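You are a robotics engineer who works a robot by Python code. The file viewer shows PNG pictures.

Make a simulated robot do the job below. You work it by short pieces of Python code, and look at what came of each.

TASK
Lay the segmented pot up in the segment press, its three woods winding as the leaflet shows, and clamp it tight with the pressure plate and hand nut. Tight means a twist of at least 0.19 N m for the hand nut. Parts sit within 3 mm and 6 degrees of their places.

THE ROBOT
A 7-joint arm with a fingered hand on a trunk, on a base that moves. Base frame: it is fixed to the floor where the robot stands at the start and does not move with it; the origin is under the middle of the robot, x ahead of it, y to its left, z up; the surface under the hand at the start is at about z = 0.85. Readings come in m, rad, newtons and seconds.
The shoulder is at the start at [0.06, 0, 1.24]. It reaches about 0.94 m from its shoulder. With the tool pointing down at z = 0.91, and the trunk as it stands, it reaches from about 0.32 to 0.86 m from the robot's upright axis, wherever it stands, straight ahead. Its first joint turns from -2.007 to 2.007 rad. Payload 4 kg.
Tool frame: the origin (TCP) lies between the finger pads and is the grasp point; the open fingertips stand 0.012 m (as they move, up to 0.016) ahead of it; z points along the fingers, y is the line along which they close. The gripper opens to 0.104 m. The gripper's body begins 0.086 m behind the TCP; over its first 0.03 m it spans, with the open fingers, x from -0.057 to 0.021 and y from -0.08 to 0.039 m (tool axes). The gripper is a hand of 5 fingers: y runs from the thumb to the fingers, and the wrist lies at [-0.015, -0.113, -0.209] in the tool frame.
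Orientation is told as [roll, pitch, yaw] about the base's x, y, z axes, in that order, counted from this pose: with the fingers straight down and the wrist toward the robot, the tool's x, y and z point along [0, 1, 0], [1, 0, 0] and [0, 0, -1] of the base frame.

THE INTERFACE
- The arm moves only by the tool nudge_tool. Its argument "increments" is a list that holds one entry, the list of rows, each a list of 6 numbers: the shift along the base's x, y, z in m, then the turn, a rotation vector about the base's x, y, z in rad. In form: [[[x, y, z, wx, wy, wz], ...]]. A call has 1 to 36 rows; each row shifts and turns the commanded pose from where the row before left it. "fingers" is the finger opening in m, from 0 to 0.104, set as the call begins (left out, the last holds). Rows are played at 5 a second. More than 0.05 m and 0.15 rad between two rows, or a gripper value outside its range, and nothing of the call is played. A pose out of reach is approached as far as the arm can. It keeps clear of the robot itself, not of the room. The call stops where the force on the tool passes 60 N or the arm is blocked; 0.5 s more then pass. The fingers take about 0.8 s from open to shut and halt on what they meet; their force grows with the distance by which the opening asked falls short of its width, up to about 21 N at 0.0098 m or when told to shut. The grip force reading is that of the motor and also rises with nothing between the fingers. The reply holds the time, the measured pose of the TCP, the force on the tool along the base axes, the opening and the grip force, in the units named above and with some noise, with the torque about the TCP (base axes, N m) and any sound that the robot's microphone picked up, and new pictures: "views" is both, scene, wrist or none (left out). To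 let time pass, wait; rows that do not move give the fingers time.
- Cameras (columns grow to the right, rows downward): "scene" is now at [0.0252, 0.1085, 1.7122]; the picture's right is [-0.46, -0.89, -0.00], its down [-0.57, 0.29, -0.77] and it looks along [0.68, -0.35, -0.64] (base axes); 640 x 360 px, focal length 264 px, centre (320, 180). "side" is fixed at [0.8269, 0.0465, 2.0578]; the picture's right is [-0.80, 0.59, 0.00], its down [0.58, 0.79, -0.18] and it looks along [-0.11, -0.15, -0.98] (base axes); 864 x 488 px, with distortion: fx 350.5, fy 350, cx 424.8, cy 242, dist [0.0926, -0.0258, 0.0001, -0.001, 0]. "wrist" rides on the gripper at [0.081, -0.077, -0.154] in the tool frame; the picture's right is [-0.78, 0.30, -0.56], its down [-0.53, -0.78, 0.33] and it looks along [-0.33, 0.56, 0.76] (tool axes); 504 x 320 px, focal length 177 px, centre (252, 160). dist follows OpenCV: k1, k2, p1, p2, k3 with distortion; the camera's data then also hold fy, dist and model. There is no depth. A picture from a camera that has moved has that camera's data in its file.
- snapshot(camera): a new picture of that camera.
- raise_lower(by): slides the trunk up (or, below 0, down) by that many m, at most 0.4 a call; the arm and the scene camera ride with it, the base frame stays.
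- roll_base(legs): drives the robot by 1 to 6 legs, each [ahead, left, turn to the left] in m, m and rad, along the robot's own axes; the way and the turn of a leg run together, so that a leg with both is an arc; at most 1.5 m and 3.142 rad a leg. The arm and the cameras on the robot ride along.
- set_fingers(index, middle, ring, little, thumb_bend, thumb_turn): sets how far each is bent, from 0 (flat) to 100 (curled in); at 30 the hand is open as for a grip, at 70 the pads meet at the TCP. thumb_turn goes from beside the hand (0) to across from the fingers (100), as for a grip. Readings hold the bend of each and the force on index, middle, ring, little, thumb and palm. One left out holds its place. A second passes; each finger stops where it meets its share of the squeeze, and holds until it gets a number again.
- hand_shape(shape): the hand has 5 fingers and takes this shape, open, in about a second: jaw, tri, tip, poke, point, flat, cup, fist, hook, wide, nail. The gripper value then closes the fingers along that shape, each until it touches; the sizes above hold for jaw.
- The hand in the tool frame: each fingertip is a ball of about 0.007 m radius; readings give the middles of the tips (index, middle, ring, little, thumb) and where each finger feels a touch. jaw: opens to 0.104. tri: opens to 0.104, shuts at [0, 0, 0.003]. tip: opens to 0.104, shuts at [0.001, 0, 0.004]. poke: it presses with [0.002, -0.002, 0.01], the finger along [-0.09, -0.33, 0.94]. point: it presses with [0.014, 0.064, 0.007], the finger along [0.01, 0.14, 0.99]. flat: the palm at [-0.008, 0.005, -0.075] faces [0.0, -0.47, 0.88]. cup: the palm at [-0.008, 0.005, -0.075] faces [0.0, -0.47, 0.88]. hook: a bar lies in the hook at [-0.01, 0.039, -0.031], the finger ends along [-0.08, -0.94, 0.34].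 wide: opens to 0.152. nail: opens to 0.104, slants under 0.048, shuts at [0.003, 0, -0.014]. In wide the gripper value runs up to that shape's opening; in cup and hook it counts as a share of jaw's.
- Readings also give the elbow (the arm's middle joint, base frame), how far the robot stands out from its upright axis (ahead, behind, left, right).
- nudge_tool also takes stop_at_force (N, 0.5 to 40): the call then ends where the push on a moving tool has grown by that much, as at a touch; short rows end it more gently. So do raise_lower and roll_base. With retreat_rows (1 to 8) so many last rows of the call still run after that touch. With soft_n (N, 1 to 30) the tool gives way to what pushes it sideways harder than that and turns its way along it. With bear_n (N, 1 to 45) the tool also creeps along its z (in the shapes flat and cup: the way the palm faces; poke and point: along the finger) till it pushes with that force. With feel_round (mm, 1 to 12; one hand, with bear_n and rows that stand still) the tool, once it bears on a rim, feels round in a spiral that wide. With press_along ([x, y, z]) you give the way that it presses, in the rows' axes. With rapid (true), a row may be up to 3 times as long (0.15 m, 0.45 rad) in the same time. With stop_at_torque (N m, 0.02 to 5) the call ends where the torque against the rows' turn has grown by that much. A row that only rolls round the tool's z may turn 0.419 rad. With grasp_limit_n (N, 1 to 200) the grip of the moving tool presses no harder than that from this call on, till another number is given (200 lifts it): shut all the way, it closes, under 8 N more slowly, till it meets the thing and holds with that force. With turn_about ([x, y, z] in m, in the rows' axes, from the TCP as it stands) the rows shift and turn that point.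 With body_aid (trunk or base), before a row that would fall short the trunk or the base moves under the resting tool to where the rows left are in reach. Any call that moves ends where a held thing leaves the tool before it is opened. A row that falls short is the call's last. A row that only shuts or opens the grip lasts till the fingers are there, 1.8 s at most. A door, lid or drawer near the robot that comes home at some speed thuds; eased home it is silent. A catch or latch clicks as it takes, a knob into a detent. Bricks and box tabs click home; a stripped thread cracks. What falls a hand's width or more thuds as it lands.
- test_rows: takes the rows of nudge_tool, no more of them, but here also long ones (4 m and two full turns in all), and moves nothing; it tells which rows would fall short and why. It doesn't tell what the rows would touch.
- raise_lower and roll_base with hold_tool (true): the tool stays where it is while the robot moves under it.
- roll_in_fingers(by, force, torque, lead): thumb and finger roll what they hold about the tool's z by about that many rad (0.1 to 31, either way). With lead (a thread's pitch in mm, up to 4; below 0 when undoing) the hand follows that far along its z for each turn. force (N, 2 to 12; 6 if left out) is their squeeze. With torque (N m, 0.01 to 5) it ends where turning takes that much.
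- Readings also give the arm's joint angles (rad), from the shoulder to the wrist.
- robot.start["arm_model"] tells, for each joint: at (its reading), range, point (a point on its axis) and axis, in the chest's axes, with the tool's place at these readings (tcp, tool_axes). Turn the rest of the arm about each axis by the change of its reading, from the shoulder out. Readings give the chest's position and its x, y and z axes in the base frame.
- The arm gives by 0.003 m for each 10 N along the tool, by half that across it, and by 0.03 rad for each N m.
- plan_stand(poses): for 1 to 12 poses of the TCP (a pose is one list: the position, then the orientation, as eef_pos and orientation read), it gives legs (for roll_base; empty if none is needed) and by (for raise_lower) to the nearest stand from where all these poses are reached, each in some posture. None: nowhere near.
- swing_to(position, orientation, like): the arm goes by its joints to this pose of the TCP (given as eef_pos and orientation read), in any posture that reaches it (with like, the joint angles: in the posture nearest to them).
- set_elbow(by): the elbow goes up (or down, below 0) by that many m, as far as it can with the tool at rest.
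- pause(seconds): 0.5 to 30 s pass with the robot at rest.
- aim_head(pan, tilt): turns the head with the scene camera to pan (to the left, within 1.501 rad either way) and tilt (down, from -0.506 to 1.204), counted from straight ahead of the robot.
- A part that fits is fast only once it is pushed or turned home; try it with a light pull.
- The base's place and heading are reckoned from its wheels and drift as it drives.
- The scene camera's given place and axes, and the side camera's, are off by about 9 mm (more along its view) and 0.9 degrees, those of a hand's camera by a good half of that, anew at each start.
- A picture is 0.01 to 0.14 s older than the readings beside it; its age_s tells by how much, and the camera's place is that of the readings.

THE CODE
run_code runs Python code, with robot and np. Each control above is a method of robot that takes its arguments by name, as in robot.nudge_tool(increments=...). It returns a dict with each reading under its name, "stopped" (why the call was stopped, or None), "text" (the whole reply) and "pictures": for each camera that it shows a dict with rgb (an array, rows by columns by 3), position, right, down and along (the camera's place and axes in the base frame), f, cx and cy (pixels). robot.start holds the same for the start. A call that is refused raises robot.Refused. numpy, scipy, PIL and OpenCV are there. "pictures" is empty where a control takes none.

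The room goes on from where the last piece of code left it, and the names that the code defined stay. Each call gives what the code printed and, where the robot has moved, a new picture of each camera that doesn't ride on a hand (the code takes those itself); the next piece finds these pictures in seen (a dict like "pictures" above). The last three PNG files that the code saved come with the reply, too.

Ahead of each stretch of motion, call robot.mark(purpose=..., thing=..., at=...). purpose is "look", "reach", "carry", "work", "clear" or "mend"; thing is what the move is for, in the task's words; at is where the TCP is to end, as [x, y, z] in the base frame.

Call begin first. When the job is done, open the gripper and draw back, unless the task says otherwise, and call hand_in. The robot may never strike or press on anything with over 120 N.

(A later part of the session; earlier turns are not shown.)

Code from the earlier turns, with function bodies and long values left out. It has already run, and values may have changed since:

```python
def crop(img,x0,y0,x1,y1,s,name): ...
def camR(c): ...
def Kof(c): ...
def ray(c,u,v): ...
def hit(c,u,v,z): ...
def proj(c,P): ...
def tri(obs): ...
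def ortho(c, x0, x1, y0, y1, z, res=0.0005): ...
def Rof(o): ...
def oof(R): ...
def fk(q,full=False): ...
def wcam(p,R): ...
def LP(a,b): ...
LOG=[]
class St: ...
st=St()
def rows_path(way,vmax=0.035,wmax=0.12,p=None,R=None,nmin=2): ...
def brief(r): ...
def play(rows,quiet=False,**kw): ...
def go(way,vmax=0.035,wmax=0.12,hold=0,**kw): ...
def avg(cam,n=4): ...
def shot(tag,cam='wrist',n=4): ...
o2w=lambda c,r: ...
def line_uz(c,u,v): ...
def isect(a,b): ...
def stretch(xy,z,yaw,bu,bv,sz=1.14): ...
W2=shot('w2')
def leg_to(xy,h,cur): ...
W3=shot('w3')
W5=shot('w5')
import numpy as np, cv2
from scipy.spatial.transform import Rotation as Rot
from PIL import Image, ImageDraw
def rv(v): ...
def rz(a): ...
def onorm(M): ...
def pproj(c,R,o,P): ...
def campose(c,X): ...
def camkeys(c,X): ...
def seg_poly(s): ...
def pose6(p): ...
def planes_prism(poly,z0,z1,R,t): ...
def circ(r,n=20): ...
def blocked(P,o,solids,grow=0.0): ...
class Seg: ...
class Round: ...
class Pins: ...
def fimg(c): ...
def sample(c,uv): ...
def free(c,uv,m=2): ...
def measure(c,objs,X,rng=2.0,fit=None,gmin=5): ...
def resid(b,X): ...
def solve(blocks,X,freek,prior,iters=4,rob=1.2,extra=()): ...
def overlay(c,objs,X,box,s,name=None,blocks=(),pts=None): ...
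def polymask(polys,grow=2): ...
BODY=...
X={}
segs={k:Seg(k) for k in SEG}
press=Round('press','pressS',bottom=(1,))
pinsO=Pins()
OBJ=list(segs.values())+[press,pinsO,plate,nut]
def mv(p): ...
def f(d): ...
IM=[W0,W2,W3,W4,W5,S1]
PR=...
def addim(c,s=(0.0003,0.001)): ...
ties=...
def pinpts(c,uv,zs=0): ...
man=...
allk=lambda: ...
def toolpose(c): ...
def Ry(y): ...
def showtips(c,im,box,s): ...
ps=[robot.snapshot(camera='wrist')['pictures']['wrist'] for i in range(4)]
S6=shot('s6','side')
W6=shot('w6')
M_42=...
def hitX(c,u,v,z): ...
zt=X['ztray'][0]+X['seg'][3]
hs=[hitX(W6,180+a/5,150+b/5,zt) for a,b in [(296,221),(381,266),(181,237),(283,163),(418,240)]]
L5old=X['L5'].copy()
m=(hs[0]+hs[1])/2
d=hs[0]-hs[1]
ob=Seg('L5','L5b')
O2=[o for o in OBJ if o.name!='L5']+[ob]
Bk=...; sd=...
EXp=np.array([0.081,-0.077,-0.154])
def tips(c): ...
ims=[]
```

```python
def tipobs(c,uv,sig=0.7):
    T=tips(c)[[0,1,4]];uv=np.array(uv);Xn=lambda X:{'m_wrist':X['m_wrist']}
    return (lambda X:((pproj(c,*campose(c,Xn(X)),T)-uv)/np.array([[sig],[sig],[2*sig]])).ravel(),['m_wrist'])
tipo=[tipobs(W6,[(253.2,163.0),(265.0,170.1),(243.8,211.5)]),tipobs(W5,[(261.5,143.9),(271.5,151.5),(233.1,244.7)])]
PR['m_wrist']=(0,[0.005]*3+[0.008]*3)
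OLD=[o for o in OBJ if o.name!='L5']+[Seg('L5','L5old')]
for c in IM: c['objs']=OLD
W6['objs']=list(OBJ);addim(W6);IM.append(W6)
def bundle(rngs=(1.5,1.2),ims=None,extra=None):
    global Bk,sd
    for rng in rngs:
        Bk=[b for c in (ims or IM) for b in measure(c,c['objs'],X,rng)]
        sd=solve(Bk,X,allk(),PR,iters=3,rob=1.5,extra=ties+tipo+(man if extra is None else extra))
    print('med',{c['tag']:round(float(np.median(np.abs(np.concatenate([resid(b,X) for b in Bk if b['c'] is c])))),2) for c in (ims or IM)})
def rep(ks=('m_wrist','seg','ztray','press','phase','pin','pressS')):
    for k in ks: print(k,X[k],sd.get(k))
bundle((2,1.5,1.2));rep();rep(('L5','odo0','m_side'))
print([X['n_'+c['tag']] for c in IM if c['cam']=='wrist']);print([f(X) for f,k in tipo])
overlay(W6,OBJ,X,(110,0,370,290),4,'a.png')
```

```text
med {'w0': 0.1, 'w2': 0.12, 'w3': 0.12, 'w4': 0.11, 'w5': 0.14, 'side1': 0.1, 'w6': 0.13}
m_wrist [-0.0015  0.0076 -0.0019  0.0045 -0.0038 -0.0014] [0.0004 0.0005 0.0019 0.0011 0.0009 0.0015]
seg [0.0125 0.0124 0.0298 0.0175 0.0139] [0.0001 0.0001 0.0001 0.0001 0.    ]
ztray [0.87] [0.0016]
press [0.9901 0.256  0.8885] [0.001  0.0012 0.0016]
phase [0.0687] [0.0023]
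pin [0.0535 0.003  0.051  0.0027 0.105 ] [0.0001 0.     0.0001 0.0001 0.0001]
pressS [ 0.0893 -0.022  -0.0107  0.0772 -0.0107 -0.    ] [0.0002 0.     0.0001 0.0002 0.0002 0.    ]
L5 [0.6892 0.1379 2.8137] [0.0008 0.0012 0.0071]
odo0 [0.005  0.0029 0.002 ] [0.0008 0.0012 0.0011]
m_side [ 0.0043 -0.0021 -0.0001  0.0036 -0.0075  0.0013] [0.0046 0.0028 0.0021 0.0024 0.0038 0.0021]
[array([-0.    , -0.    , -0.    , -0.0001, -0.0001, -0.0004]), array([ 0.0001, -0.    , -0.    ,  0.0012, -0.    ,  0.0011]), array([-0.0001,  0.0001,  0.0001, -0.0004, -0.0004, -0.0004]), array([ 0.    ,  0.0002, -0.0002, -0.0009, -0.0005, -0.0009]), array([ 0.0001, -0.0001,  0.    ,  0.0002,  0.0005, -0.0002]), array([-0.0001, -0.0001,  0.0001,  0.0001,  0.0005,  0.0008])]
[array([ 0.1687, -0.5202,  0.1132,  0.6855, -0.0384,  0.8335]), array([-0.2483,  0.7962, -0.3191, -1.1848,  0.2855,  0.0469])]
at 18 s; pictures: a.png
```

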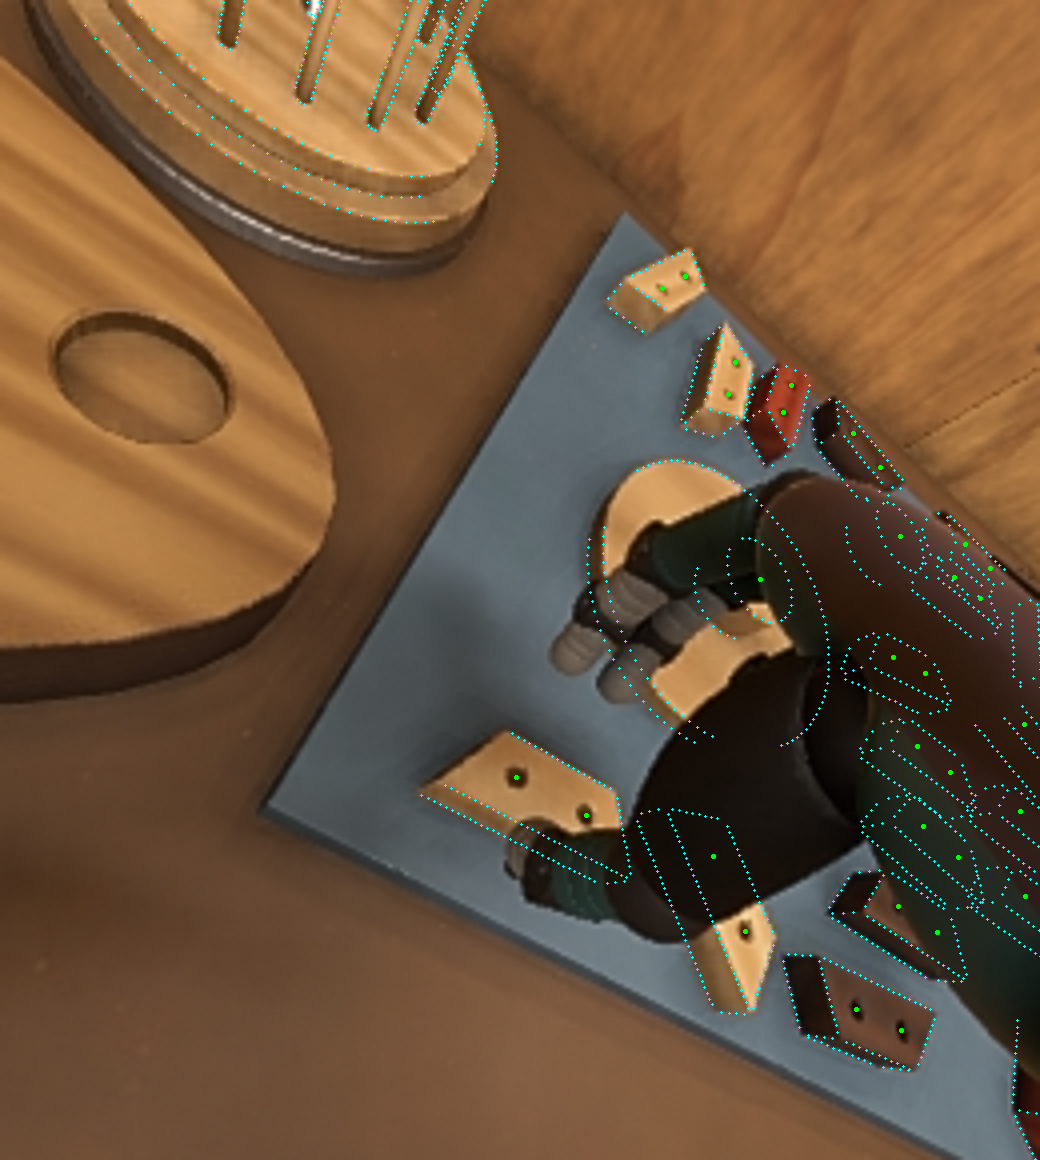

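```python
def avg(cam,n=3):
    robot.snapshot(camera=cam)
    ps=[robot.snapshot(camera=cam)['pictures'][cam] for i in range(n)]
    c=dict(ps[-1]);ims=[p['rgb'].astype(np.float32) for p in ps];m=np.mean([i.mean() for i in ims])
    c['rgb']=np.clip(np.mean([i*m/i.mean() for i in ims],axis=0),0,255).round().astype(np.uint8);return c
s=X['L5'];yaw=s[2]-np.pi
robot.mark(purpose='reach',thing='light segment',at=[float(s[0]),float(s[1]),0.884])
r=go([(np.array([s[0],s[1],0.906]),Ry(yaw)),(np.array([s[0],s[1],0.8845]),Ry(yaw))],vmax=0.012,stop_at_force=4)
W7=shot('w7');print(toolpose(W7)[1],st.p)
overlay(W7,[segs['L5']],X,(200,140,320,240),10,'a.png');print(r['fingertips'])
```

```text
t 21.0 pos [0.6879, 0.1352, 0.8828] ori [0.0, 0.006, -0.328] F [-1.3, -0.9, 0.3] T [0.02, -0.05, 0.03] w 0.0425 gf 0.0 ff [0.0, 0.0, 0.1, 0.1, 0.1, 0.0] stop None
[0.6884 0.1358 0.8847] [0.6892 0.1379 0.8845]
[[0.0085, 0.0282, 0.0046], [-0.0093, 0.028, 0.0041], [-0.0252, -0.0071, -0.0548], [-0.0364, -0.0079, -0.0616], [-0.0002, -0.0297, 0.003]]
at 21 s; pictures: scene, side, a.png
```

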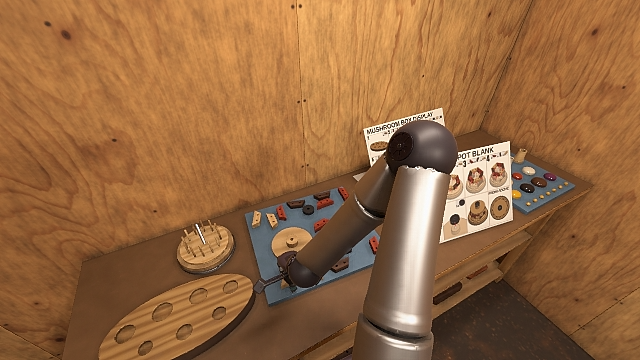

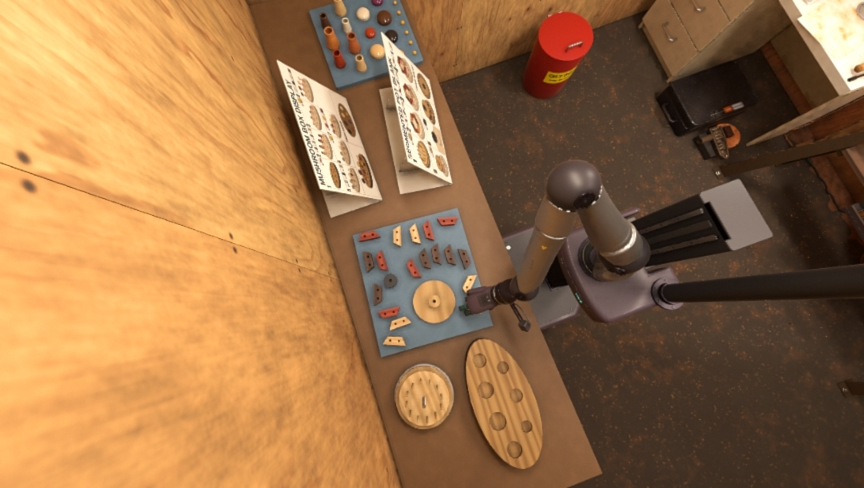

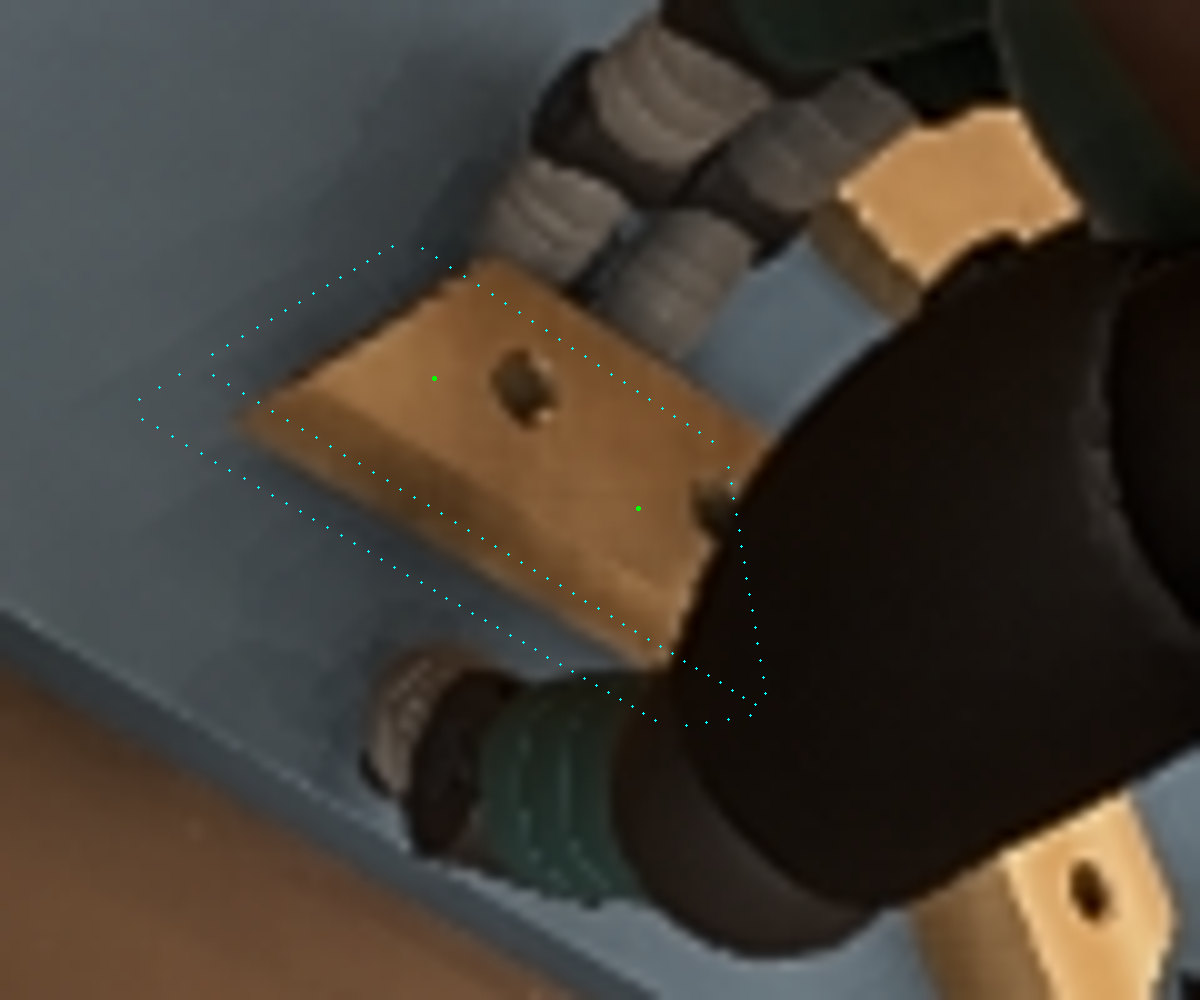

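```python
W7['mask']=M_42;addim(W7)
W7b=shot('w7b');print(np.abs(W7b['rgb'].astype(float)*W7['rgb'].mean()/W7b['rgb'].mean()-W7['rgb'])[150:220,210:290].max())
def fitseg(c,name,objs,key=None,rngs=(4,3,2,1.5,1.2),sig=(0.01,0.01,0.2)):
    key=key or name;m=X[key].copy()
    for rng in rngs:
        B=measure(c,objs,X,rng,fit=[name]);s=solve(B,X,[key],{key:(m,sig)},rob=max(1.5,rng))
    return B,s[key],np.median(np.abs(np.concatenate([resid(b,X) for b in B])))
X['L5mid']=X['L5'].copy();W6['objs']=[o for o in OBJ if o.name!='L5']+[Seg('L5','L5mid')]
h=hitX(W7,200+52.4,140+38.7,X['ztray'][0]+X['seg'][3]);X['L5'][:2]+=(h-segs['L5'].holes(X)[0])[:2]
B,s,e=fitseg(W7,'L5',OBJ,rngs=(2,1.5,1.2));print(X['L5old'],X['L5mid'],X['L5'],s,e)
R,p=toolpose(W7);print(R.T@(np.r_[X['L5'][:2],0.879]-p))
overlay(W7,OBJ,X,(160,100,360,280),6,'a.png',B)
```

```text
2.549175733276492
[0.6865 0.1554 2.7674] [0.6892 0.1379 2.8137] [0.6906 0.1271 2.8214] [0.0001 0.0002 0.0068] 0.10691791314975982
[-0.0075  0.0049  0.0057]
at 21 s; pictures: a.png
```

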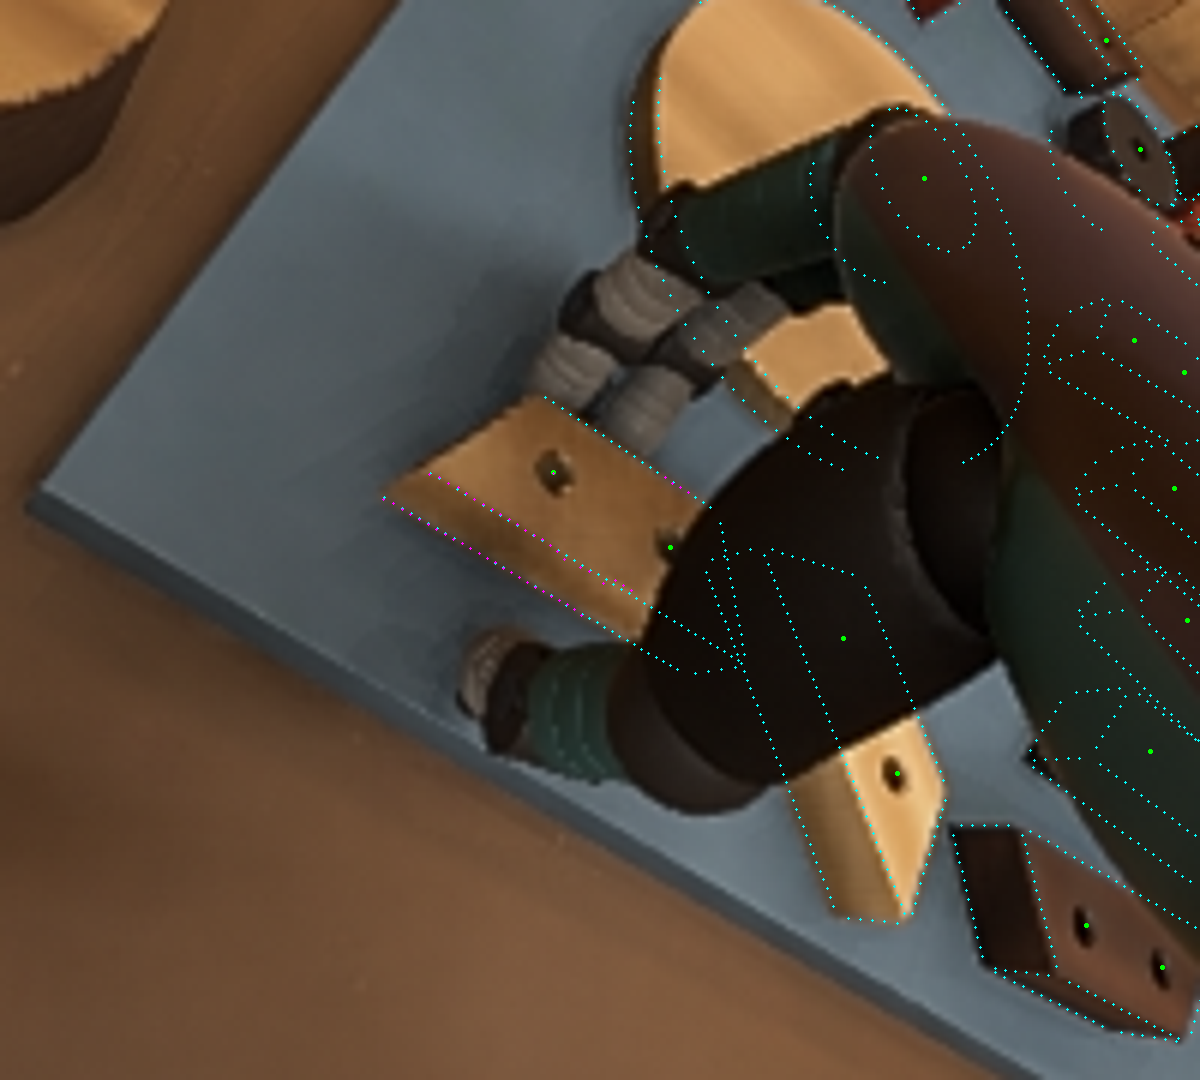

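```python
W7['objs']=list(OBJ);IM.append(W7);X['L5pick']=X['L5'].copy();W7['objs']=[o for o in OBJ if o.name!='L5']+[Seg('L5','L5pick')]
s=X['L5'];yaw=s[2]-np.pi
def goto_true(p,R,c,**kw):
    """move so that the true tool pose (from the camera's data in c) becomes p,R"""
    Rt,pt=toolpose(c);return go([(st.p+(p-pt),R@Rt.T@st.R)],**kw)
robot.mark(purpose='reach',thing='light segment',at=[float(s[0]),float(s[1]),0.884])
r=goto_true(np.array([s[0],s[1],0.8842]),Ry(yaw),W7,vmax=0.006)
c=shot('tmp',n=1);R,p=toolpose(c);print(p,oof(R),R.T@(np.r_[X['L5'][:2],0.879]-p))
r=play([[0.]*6],fingers=0.0,grasp_limit_n=10);print(r['text'])
W8=shot('w8');R,p=toolpose(W8);print(p,oof(R))
box=(200,140,320,240);showtips(W8,overlay(W8,[segs['L5']],X,box,10),box,10).save('a.png')
```

```text
t 22.1 pos [0.6898, 0.1267, 0.8807] ori [0.004, -0.006, -0.319] F [-0.3, 0.5, -0.3] T [-0.02, -0.01, 0.01] w 0.0425 gf 0.0 ff [0.0, 0.0, 0.0, 0.0, 0.1, 0.0] stop None
[0.6907 0.127  0.8827] [ 0.0041 -0.0051 -0.3211] [-0.     -0.0002  0.0037]
t 23.8 pos [0.6896, 0.1267, 0.8806] ori [0.004, -0.006, -0.319] F [-0.2, -0.9, -0.7] T [0.0, -0.01, -0.02] w 0.0227 gf 10.2 ff [4.6, 3.8, 0.1, 0.1, 8.5, 0.1] stop None
t: 23.8
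eef_pos: [0.6896, 0.1267, 0.8806]
orientation: [0.004, -0.006, -0.319]
contact_force: [-0.2, -0.9, -0.7]
mean force: [0.01, -0.12, 0.08]
torque: [0.0, -0.01, -0.02]
gripper_width: 0.0227
gripper_force: 10.2
shape: tri
bend: [63.0, 63.0, 97.0, 98.0, 60.0, 100.0]
finger forces: [4.6, 3.8, 0.1, 0.1, 8.5, 0.1]
fingertips: [[0.0091, 0.0162, 0.0037], [-0.0088, 0.0162, 0.0029], [-0.0246, -0.0074, -0.0599], [-0.0356, -0.0081, -0.0645], [0.0002, -0.0189, 0.0025]]
touch: [[0.0094, 0.0113, 0.004], [-0.0081, 0.0106, 0.003], -, -, [0.0005, -0.0135, 0.0035]]
joint angles: [0.782, 0.78, 0.801, 2.356, -2.508, 0.609, 2.18]
elbow: [0.4442, 0.0184, 1.3898]
joints allow a turn about the tool's z of: [3.84, -5.934]
trunk travel left (down, up): [-0.72, 0.27]
robot x, y, heading: [0.2654, 0.2512, -0.282]
stands out: [0.494, 0.276, 0.276, 0.276]
chest position: [0.2698, 0.2504, 1.139]
chest axes: [[0.9595, -0.2817, -0.0012], [0.2817, 0.9595, -0.0001], [0.0011, -0.0002, 1.0]]
head pan, tilt: [-0.476, 0.696]
[0.6906 0.127  0.8826] [ 0.0041 -0.0051 -0.321 ]
at 24 s; pictures: scene, side, a.png
```

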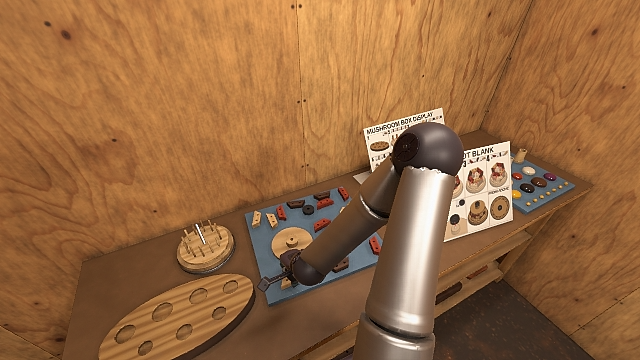

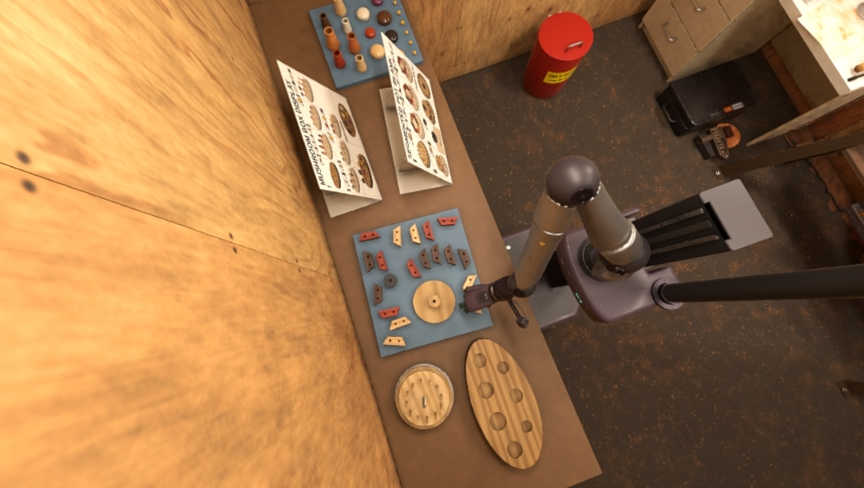

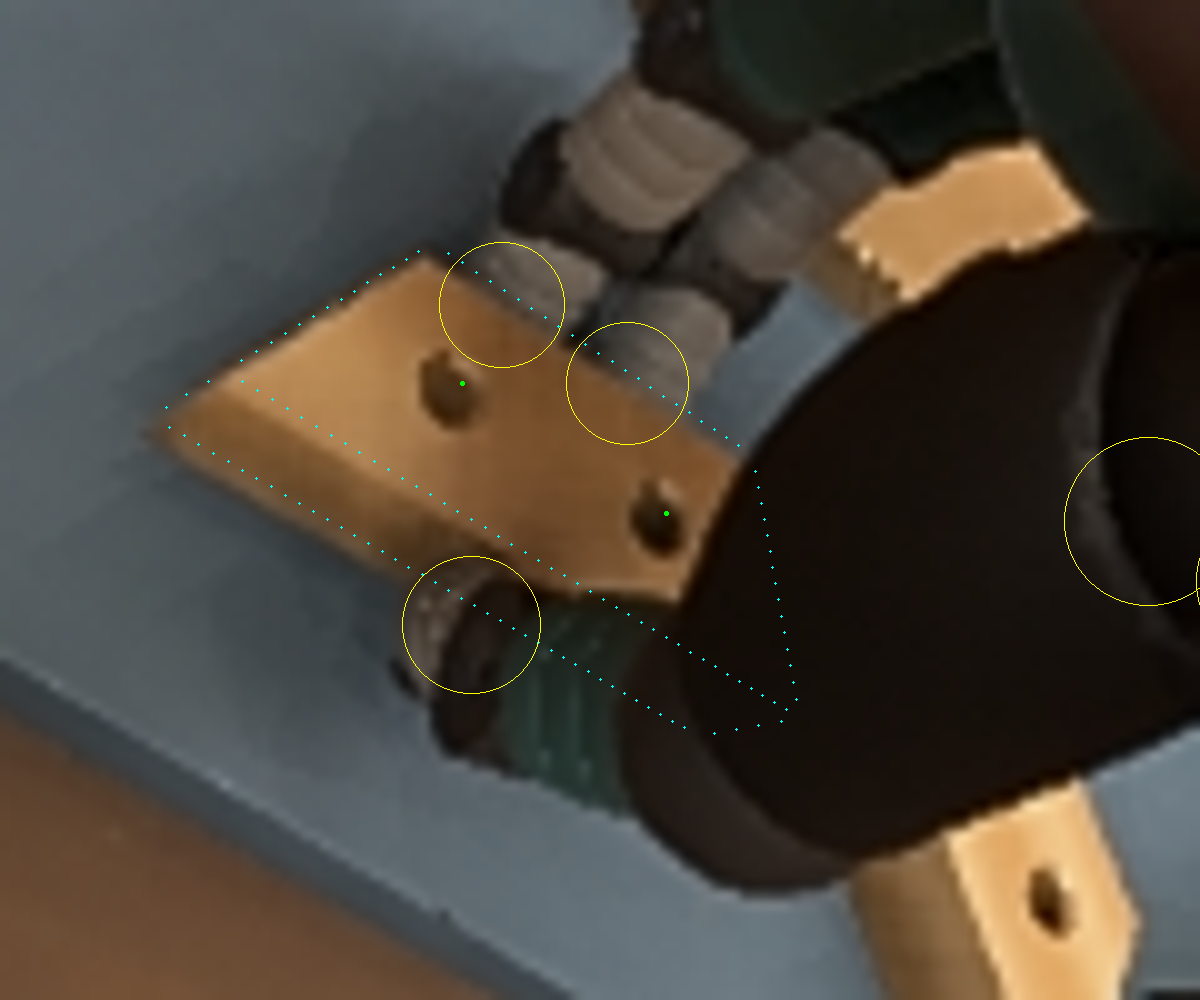

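```python
def toolray(c,u,v):
    R,o=campose(c,{'m_wrist':X['m_wrist']});Rt,pt=toolpose(c);r=R.T@np.array([(u-252)/176.8,(v-160)/176.8,1]);return Rt.T@(o-pt),Rt.T@r
def onx(c,u,v,x0):
    o,r=toolray(c,u,v);t=(x0-o[0])/r[0];return o+t*r,t/176.8
c2=dict(W8);c2['rgb']=(255*(W8['rgb']/255.)**0.5).astype(np.uint8)
im=overlay(c2,[],X,(220,105,350,245),9);d=ImageDraw.Draw(im);Rt,pt=toolpose(W8);R,o=campose(W8,X)
for x0,col,ys in [(0.009,(255,255,0),np.arange(0.01,0.061,0.01)),(0.0,(0,255,255),np.arange(-0.07,-0.009,0.01))]:
    for y in ys:
        for z in np.arange(-0.08,0.011,0.01):
            u,v=(pproj(W8,R,o,(Rt@[x0,y,z]+pt)[None])[0]-[220,105])*9;d.ellipse([u-2,v-2,u+2,v+2],fill=col);d.text((u+3,v-4),'%d,%d'%(round(y*100),round(z*100)),fill=col)
im.save('a.png')
# which pose source is truer?
M_G=polymask([BODY,[(300,121),(268,131),(250,156),(248,165),(270,179),(278,169),(290,158),(300,153),(310,160)],[(324,165),(297,162),(272,188),(268,200),(254,198),(248,194),(238,201),(239,211),(248,220),(280,232),(324,210)]],1)
W8['mask']=M_G;addim(W8)
for c in (W5,W6,W7,W8):
    k='n_'+c['tag'];old=X[k].copy();B=measure(c,[o for o in OBJ if o.name!='L5'],X,1.5);s=solve(B,X,[k],{k:(0,[0.003]*3+[0.01]*3)})
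    R,o=campose(c,X);R0,o0=campose(c,{'m_wrist':X['m_wrist']});Rt,pt=toolpose(c)
    print(c['tag'],'fit-cam',o-o0,Rot.from_matrix(R.T@R0).as_rotvec(),'sd',s[k],' read-cam',(np.array(c['rd']['eef_pos'])+Rof(c['rd']['orientation'])@EXp)-c['position'],Rot.from_matrix(Rof(c['rd']['orientation'])@Rt.T).as_rotvec());X[k]=old
```

```text
w5 fit-cam [0.0005 0.0002 0.0003] [-0.0007  0.0005 -0.0004] sd [0.0005 0.0006 0.0002 0.0011 0.0012 0.0003]  read-cam [-0.      0.0014 -0.0005] [ 0.0001 -0.0009 -0.0024]
w6 fit-cam [ 0.0004  0.0003 -0.0002] [-0.0007 -0.0003 -0.0014] sd [0.0003 0.0003 0.0001 0.0009 0.0007 0.0002]  read-cam [ 0.0009  0.0016 -0.0029] [ 0.0024 -0.0012 -0.001 ]
w7 fit-cam [ 0.0003 -0.0001  0.0008] [ 0.0002 -0.0001 -0.0008] sd [0.0002 0.0003 0.0001 0.0009 0.0005 0.0003]  read-cam [-0.0006 -0.0009 -0.0017] [ 0.0023 -0.0009 -0.0004]
w8 fit-cam [-0.0007 -0.0006  0.0011] [-0.0017  0.0009  0.0013] sd [0.0002 0.0004 0.0001 0.001  0.0005 0.0003]  read-cam [-0.0013 -0.0003 -0.002 ] [-0.0004 -0.0008  0.002 ]
at 24 s; pictures: a.png
```

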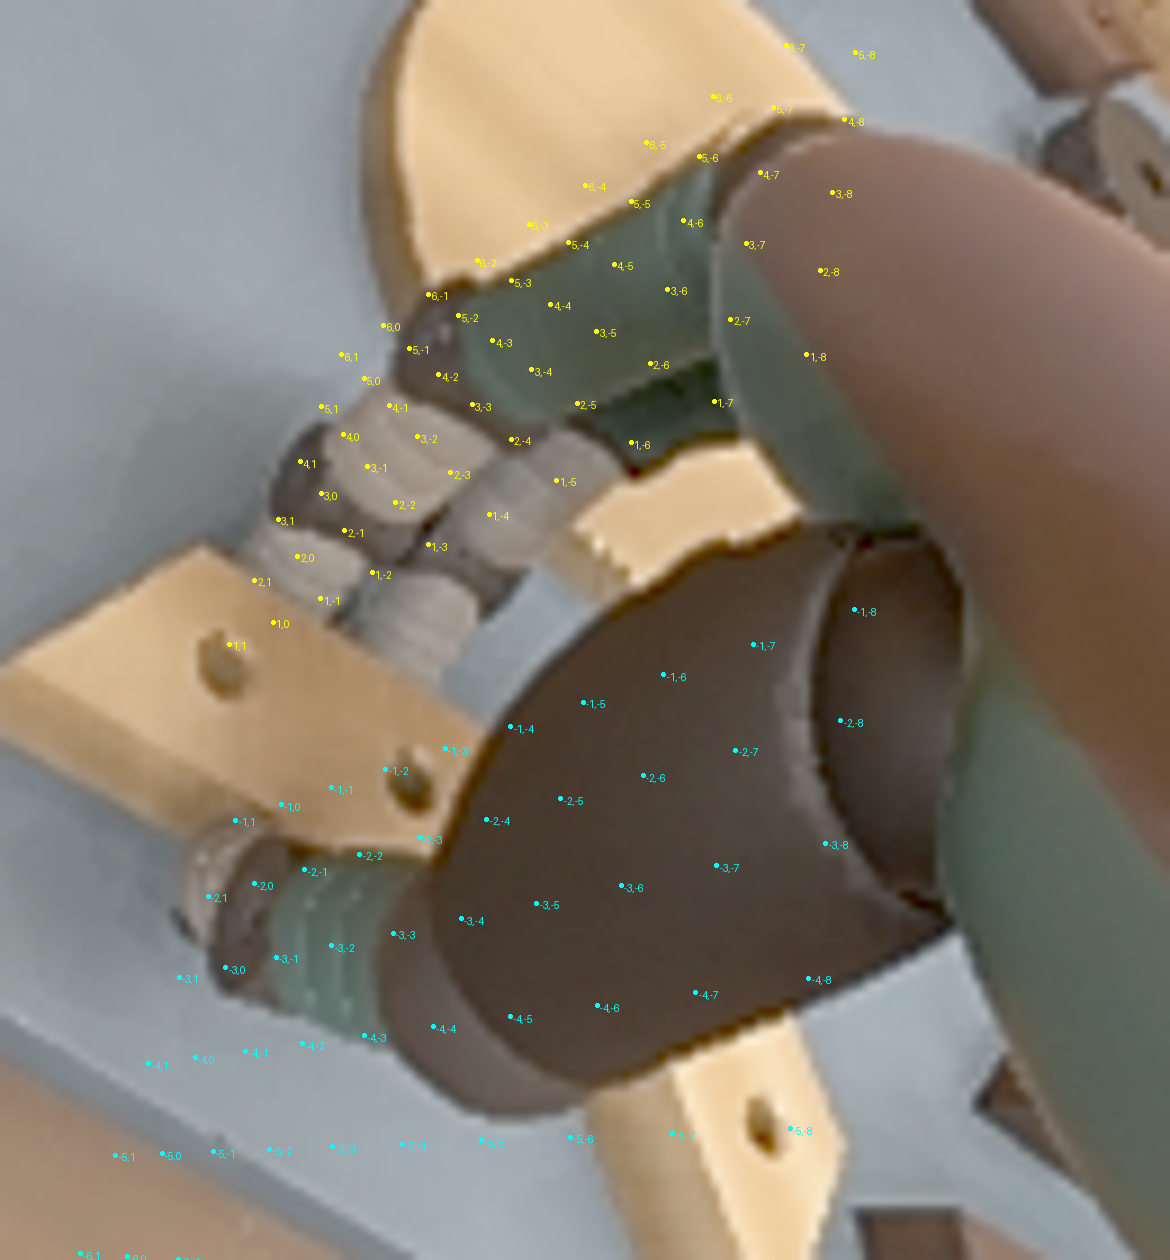

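```python
S8=shot('s8','side',6)
ims=[]
for c,cw in ((S6,W6),(S8,W8)):
    Rt,pt=toolpose(cw);R,o=campose(c,X);ctr=pproj(c,R,o,pt[None])[0].astype(int);box=(ctr[0]-25,ctr[1]-20,ctr[0]+15,ctr[1]+20)
    im=overlay(c,[],X,box,18);d=ImageDraw.Draw(im)
    for x in np.arange(-0.04,0.031,0.01):
        for y in np.arange(0.02,0.071,0.01):
            u,v=(pproj(c,R,o,(Rt@[x,y,-0.028]+pt)[None])[0]-box[:2])*18;d.ellipse([u-2,v-2,u+2,v+2],fill=(255,255,0));d.text((u+3,v-4),'%d,%d'%(round(x*100),round(y*100)),fill=(255,255,0))
    ims.append(np.array(im))
Image.fromarray(np.concatenate(ims,1)).save('a.png')
for nm,p,x0 in [('idx PIP',(455,345),0.009),('idx midph',(410,455),0.009),('idx DIP',(335,500),0.009),('idx prox',(690,260),0.009),('mid midph',(530,495),-0.009),('mid DIP',(465,570),-0.009),('mid tip',(395,645),-0.009),('th IP',(250,915),0),('th MCP',(480,975),0),('th base',(850,740),0)]:
    print(nm,onx(W8,220+p[0]/9,105+p[1]/9,x0))
print('rod top',tri([(W2,609/3,38/3),(W5,115+745/11,22+168/11)]))
for c,uv in [(W5,(115+745/11,22+168/11)),(W3,(558/3,177/3))]:
    zs=np.arange(0.08,0.12,0.001);q=pproj(c,*campose(c,X),X['press']+np.c_[0*zs,0*zs,zs]);print(zs[np.linalg.norm(q-uv,axis=1).argmin()])
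overlay(W5,[pinsO,press],X,(135,25,215,105),12,'b.png',pts=pinsO.centres(X)+np.c_[np.zeros((13,2)),[0.051]*12+[0.105]])
```

```text
idx PIP (array([ 0.009 ,  0.0441, -0.0215]), np.float64(0.0010977375002199693))
idx midph (array([ 0.009 ,  0.0274, -0.0196]), np.float64(0.0010533398581504256))
idx DIP (array([ 0.009 ,  0.0271, -0.0045]), np.float64(0.0011173913350318477))
idx prox (array([ 0.009 ,  0.0327, -0.0624]), np.float64(0.0008854136697006793))
mid midph (array([-0.009 ,  0.0341, -0.0188]), np.float64(0.0011112628780473918))
mid DIP (array([-0.009 ,  0.0262, -0.0092]), np.float64(0.001127541597777178))
mid tip (array([-0.009 ,  0.0183,  0.0019]), np.float64(0.0011507887001409286))
th IP (array([ 0.    , -0.024 , -0.0014]), np.float64(0.000986279975727673))
th MCP (array([ 0.    , -0.0358, -0.0447]), np.float64(0.0007623031700281506))
th base (array([ 0.    , -0.0219, -0.0811]), np.float64(0.0006494675226199247))
rod top (array([1.0112, 0.2541, 0.9747]), [array([ 0.2, -0.1]), array([-0.3,  0.2])])
0.09600000000000002
0.09500000000000001
at 24 s; pictures: a.png, b.png
```

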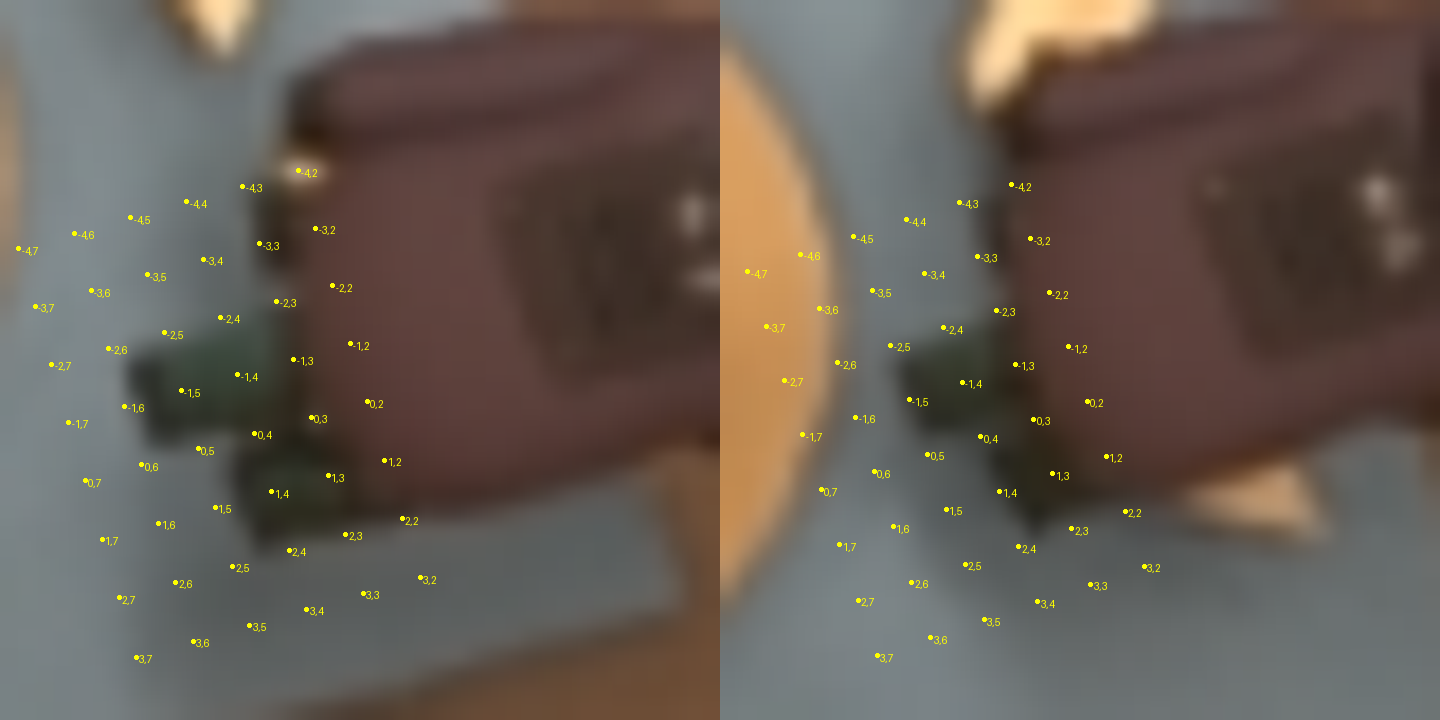

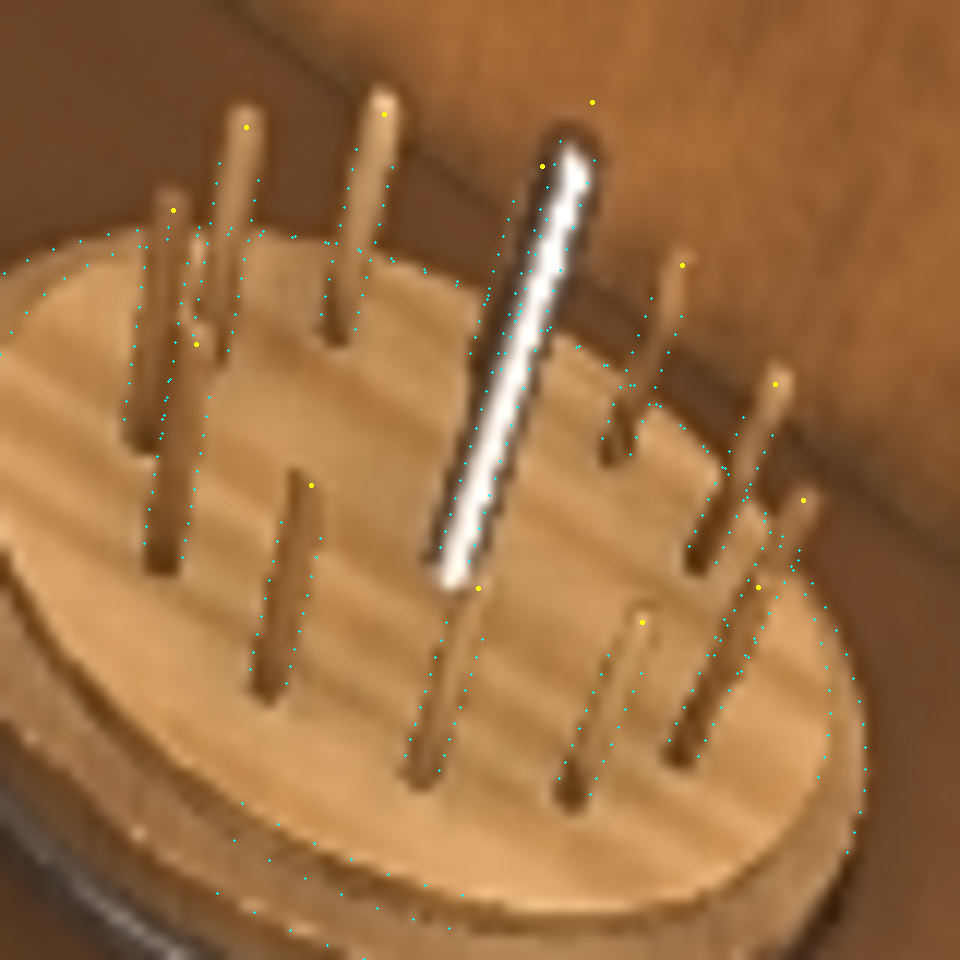

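```python
X['pin'][2]=0.053;X['pin'][4]=0.099;PR['pin'][0][2]=0.053;PR['pin'][0][4]=0.099
def slot(j):
    """slot j: outward direction j*30 deg from the one that faces away from the robot; returns xy, angle"""
    th=X['phase'][0]-np.pi/12+j*np.pi/6;return X['press'][:2]+X['pin'][0]*np.cos(np.pi/12)*np.array([np.cos(th),np.sin(th)]),th
xy,th=slot(6);print(xy,np.degrees(th))
robot.mark(purpose='carry',thing='light segment',at=[float(xy[0]),float(xy[1]),0.905])
yaw=th-np.pi
way=[(st.p+[0,0,0.025],st.R),(st.p+[0.04,0.025,0.07],st.R),(np.r_[xy-0.04*np.array([1,0.4]),0.978],Ry(yaw)),(np.r_[xy,0.972],Ry(yaw))]
rows=rows_path(way,vmax=0.03);print(robot.test_rows(increments=[rows])['text'])
r=play(rows);print(r['fingertips'],r['joint angles'])
W9=shot('w9');W9['mask']=M_G;print(toolpose(W9)[1],st.p)
overlay(W9,[press,pinsO],X,(150,80,350,260),7,'a.png');crop(W9['rgb'],0,0,504,320,3,'b.png')
```

```text
[0.9393 0.2659] 168.93440242015933
every row is in reach
fingertips at the last pose, as now bent (base frame): [[0.956, 0.271, 0.967], [0.952, 0.253, 0.968], [0.927, 0.241, 1.03], [0.924, 0.231, 1.036], [0.92, 0.268, 0.969]]
t 27.8 pos [0.9382, 0.2664, 0.9716] ori [-0.003, -0.001, -0.193] F [0.3, 0.3, 0.1] T [0.03, 0.02, 0.02] w 0.0201 gf 9.7 ff [5.1, 4.1, 0.0, 0.1, 9.3, 0.0] stop None
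[[0.0072, 0.0153, 0.0044], [-0.0086, 0.0161, 0.0041], [-0.025, -0.0042, -0.0658], [-0.0372, -0.0056, -0.0712], [0.001, -0.0193, 0.0035]] [0.138, 0.852, 0.752, 1.557, -1.41, 0.621, 1.257]
[0.9368 0.2642 0.9719] [0.9393 0.2659 0.972 ]
at 28 s; pictures: scene, side, a.png, b.png
```

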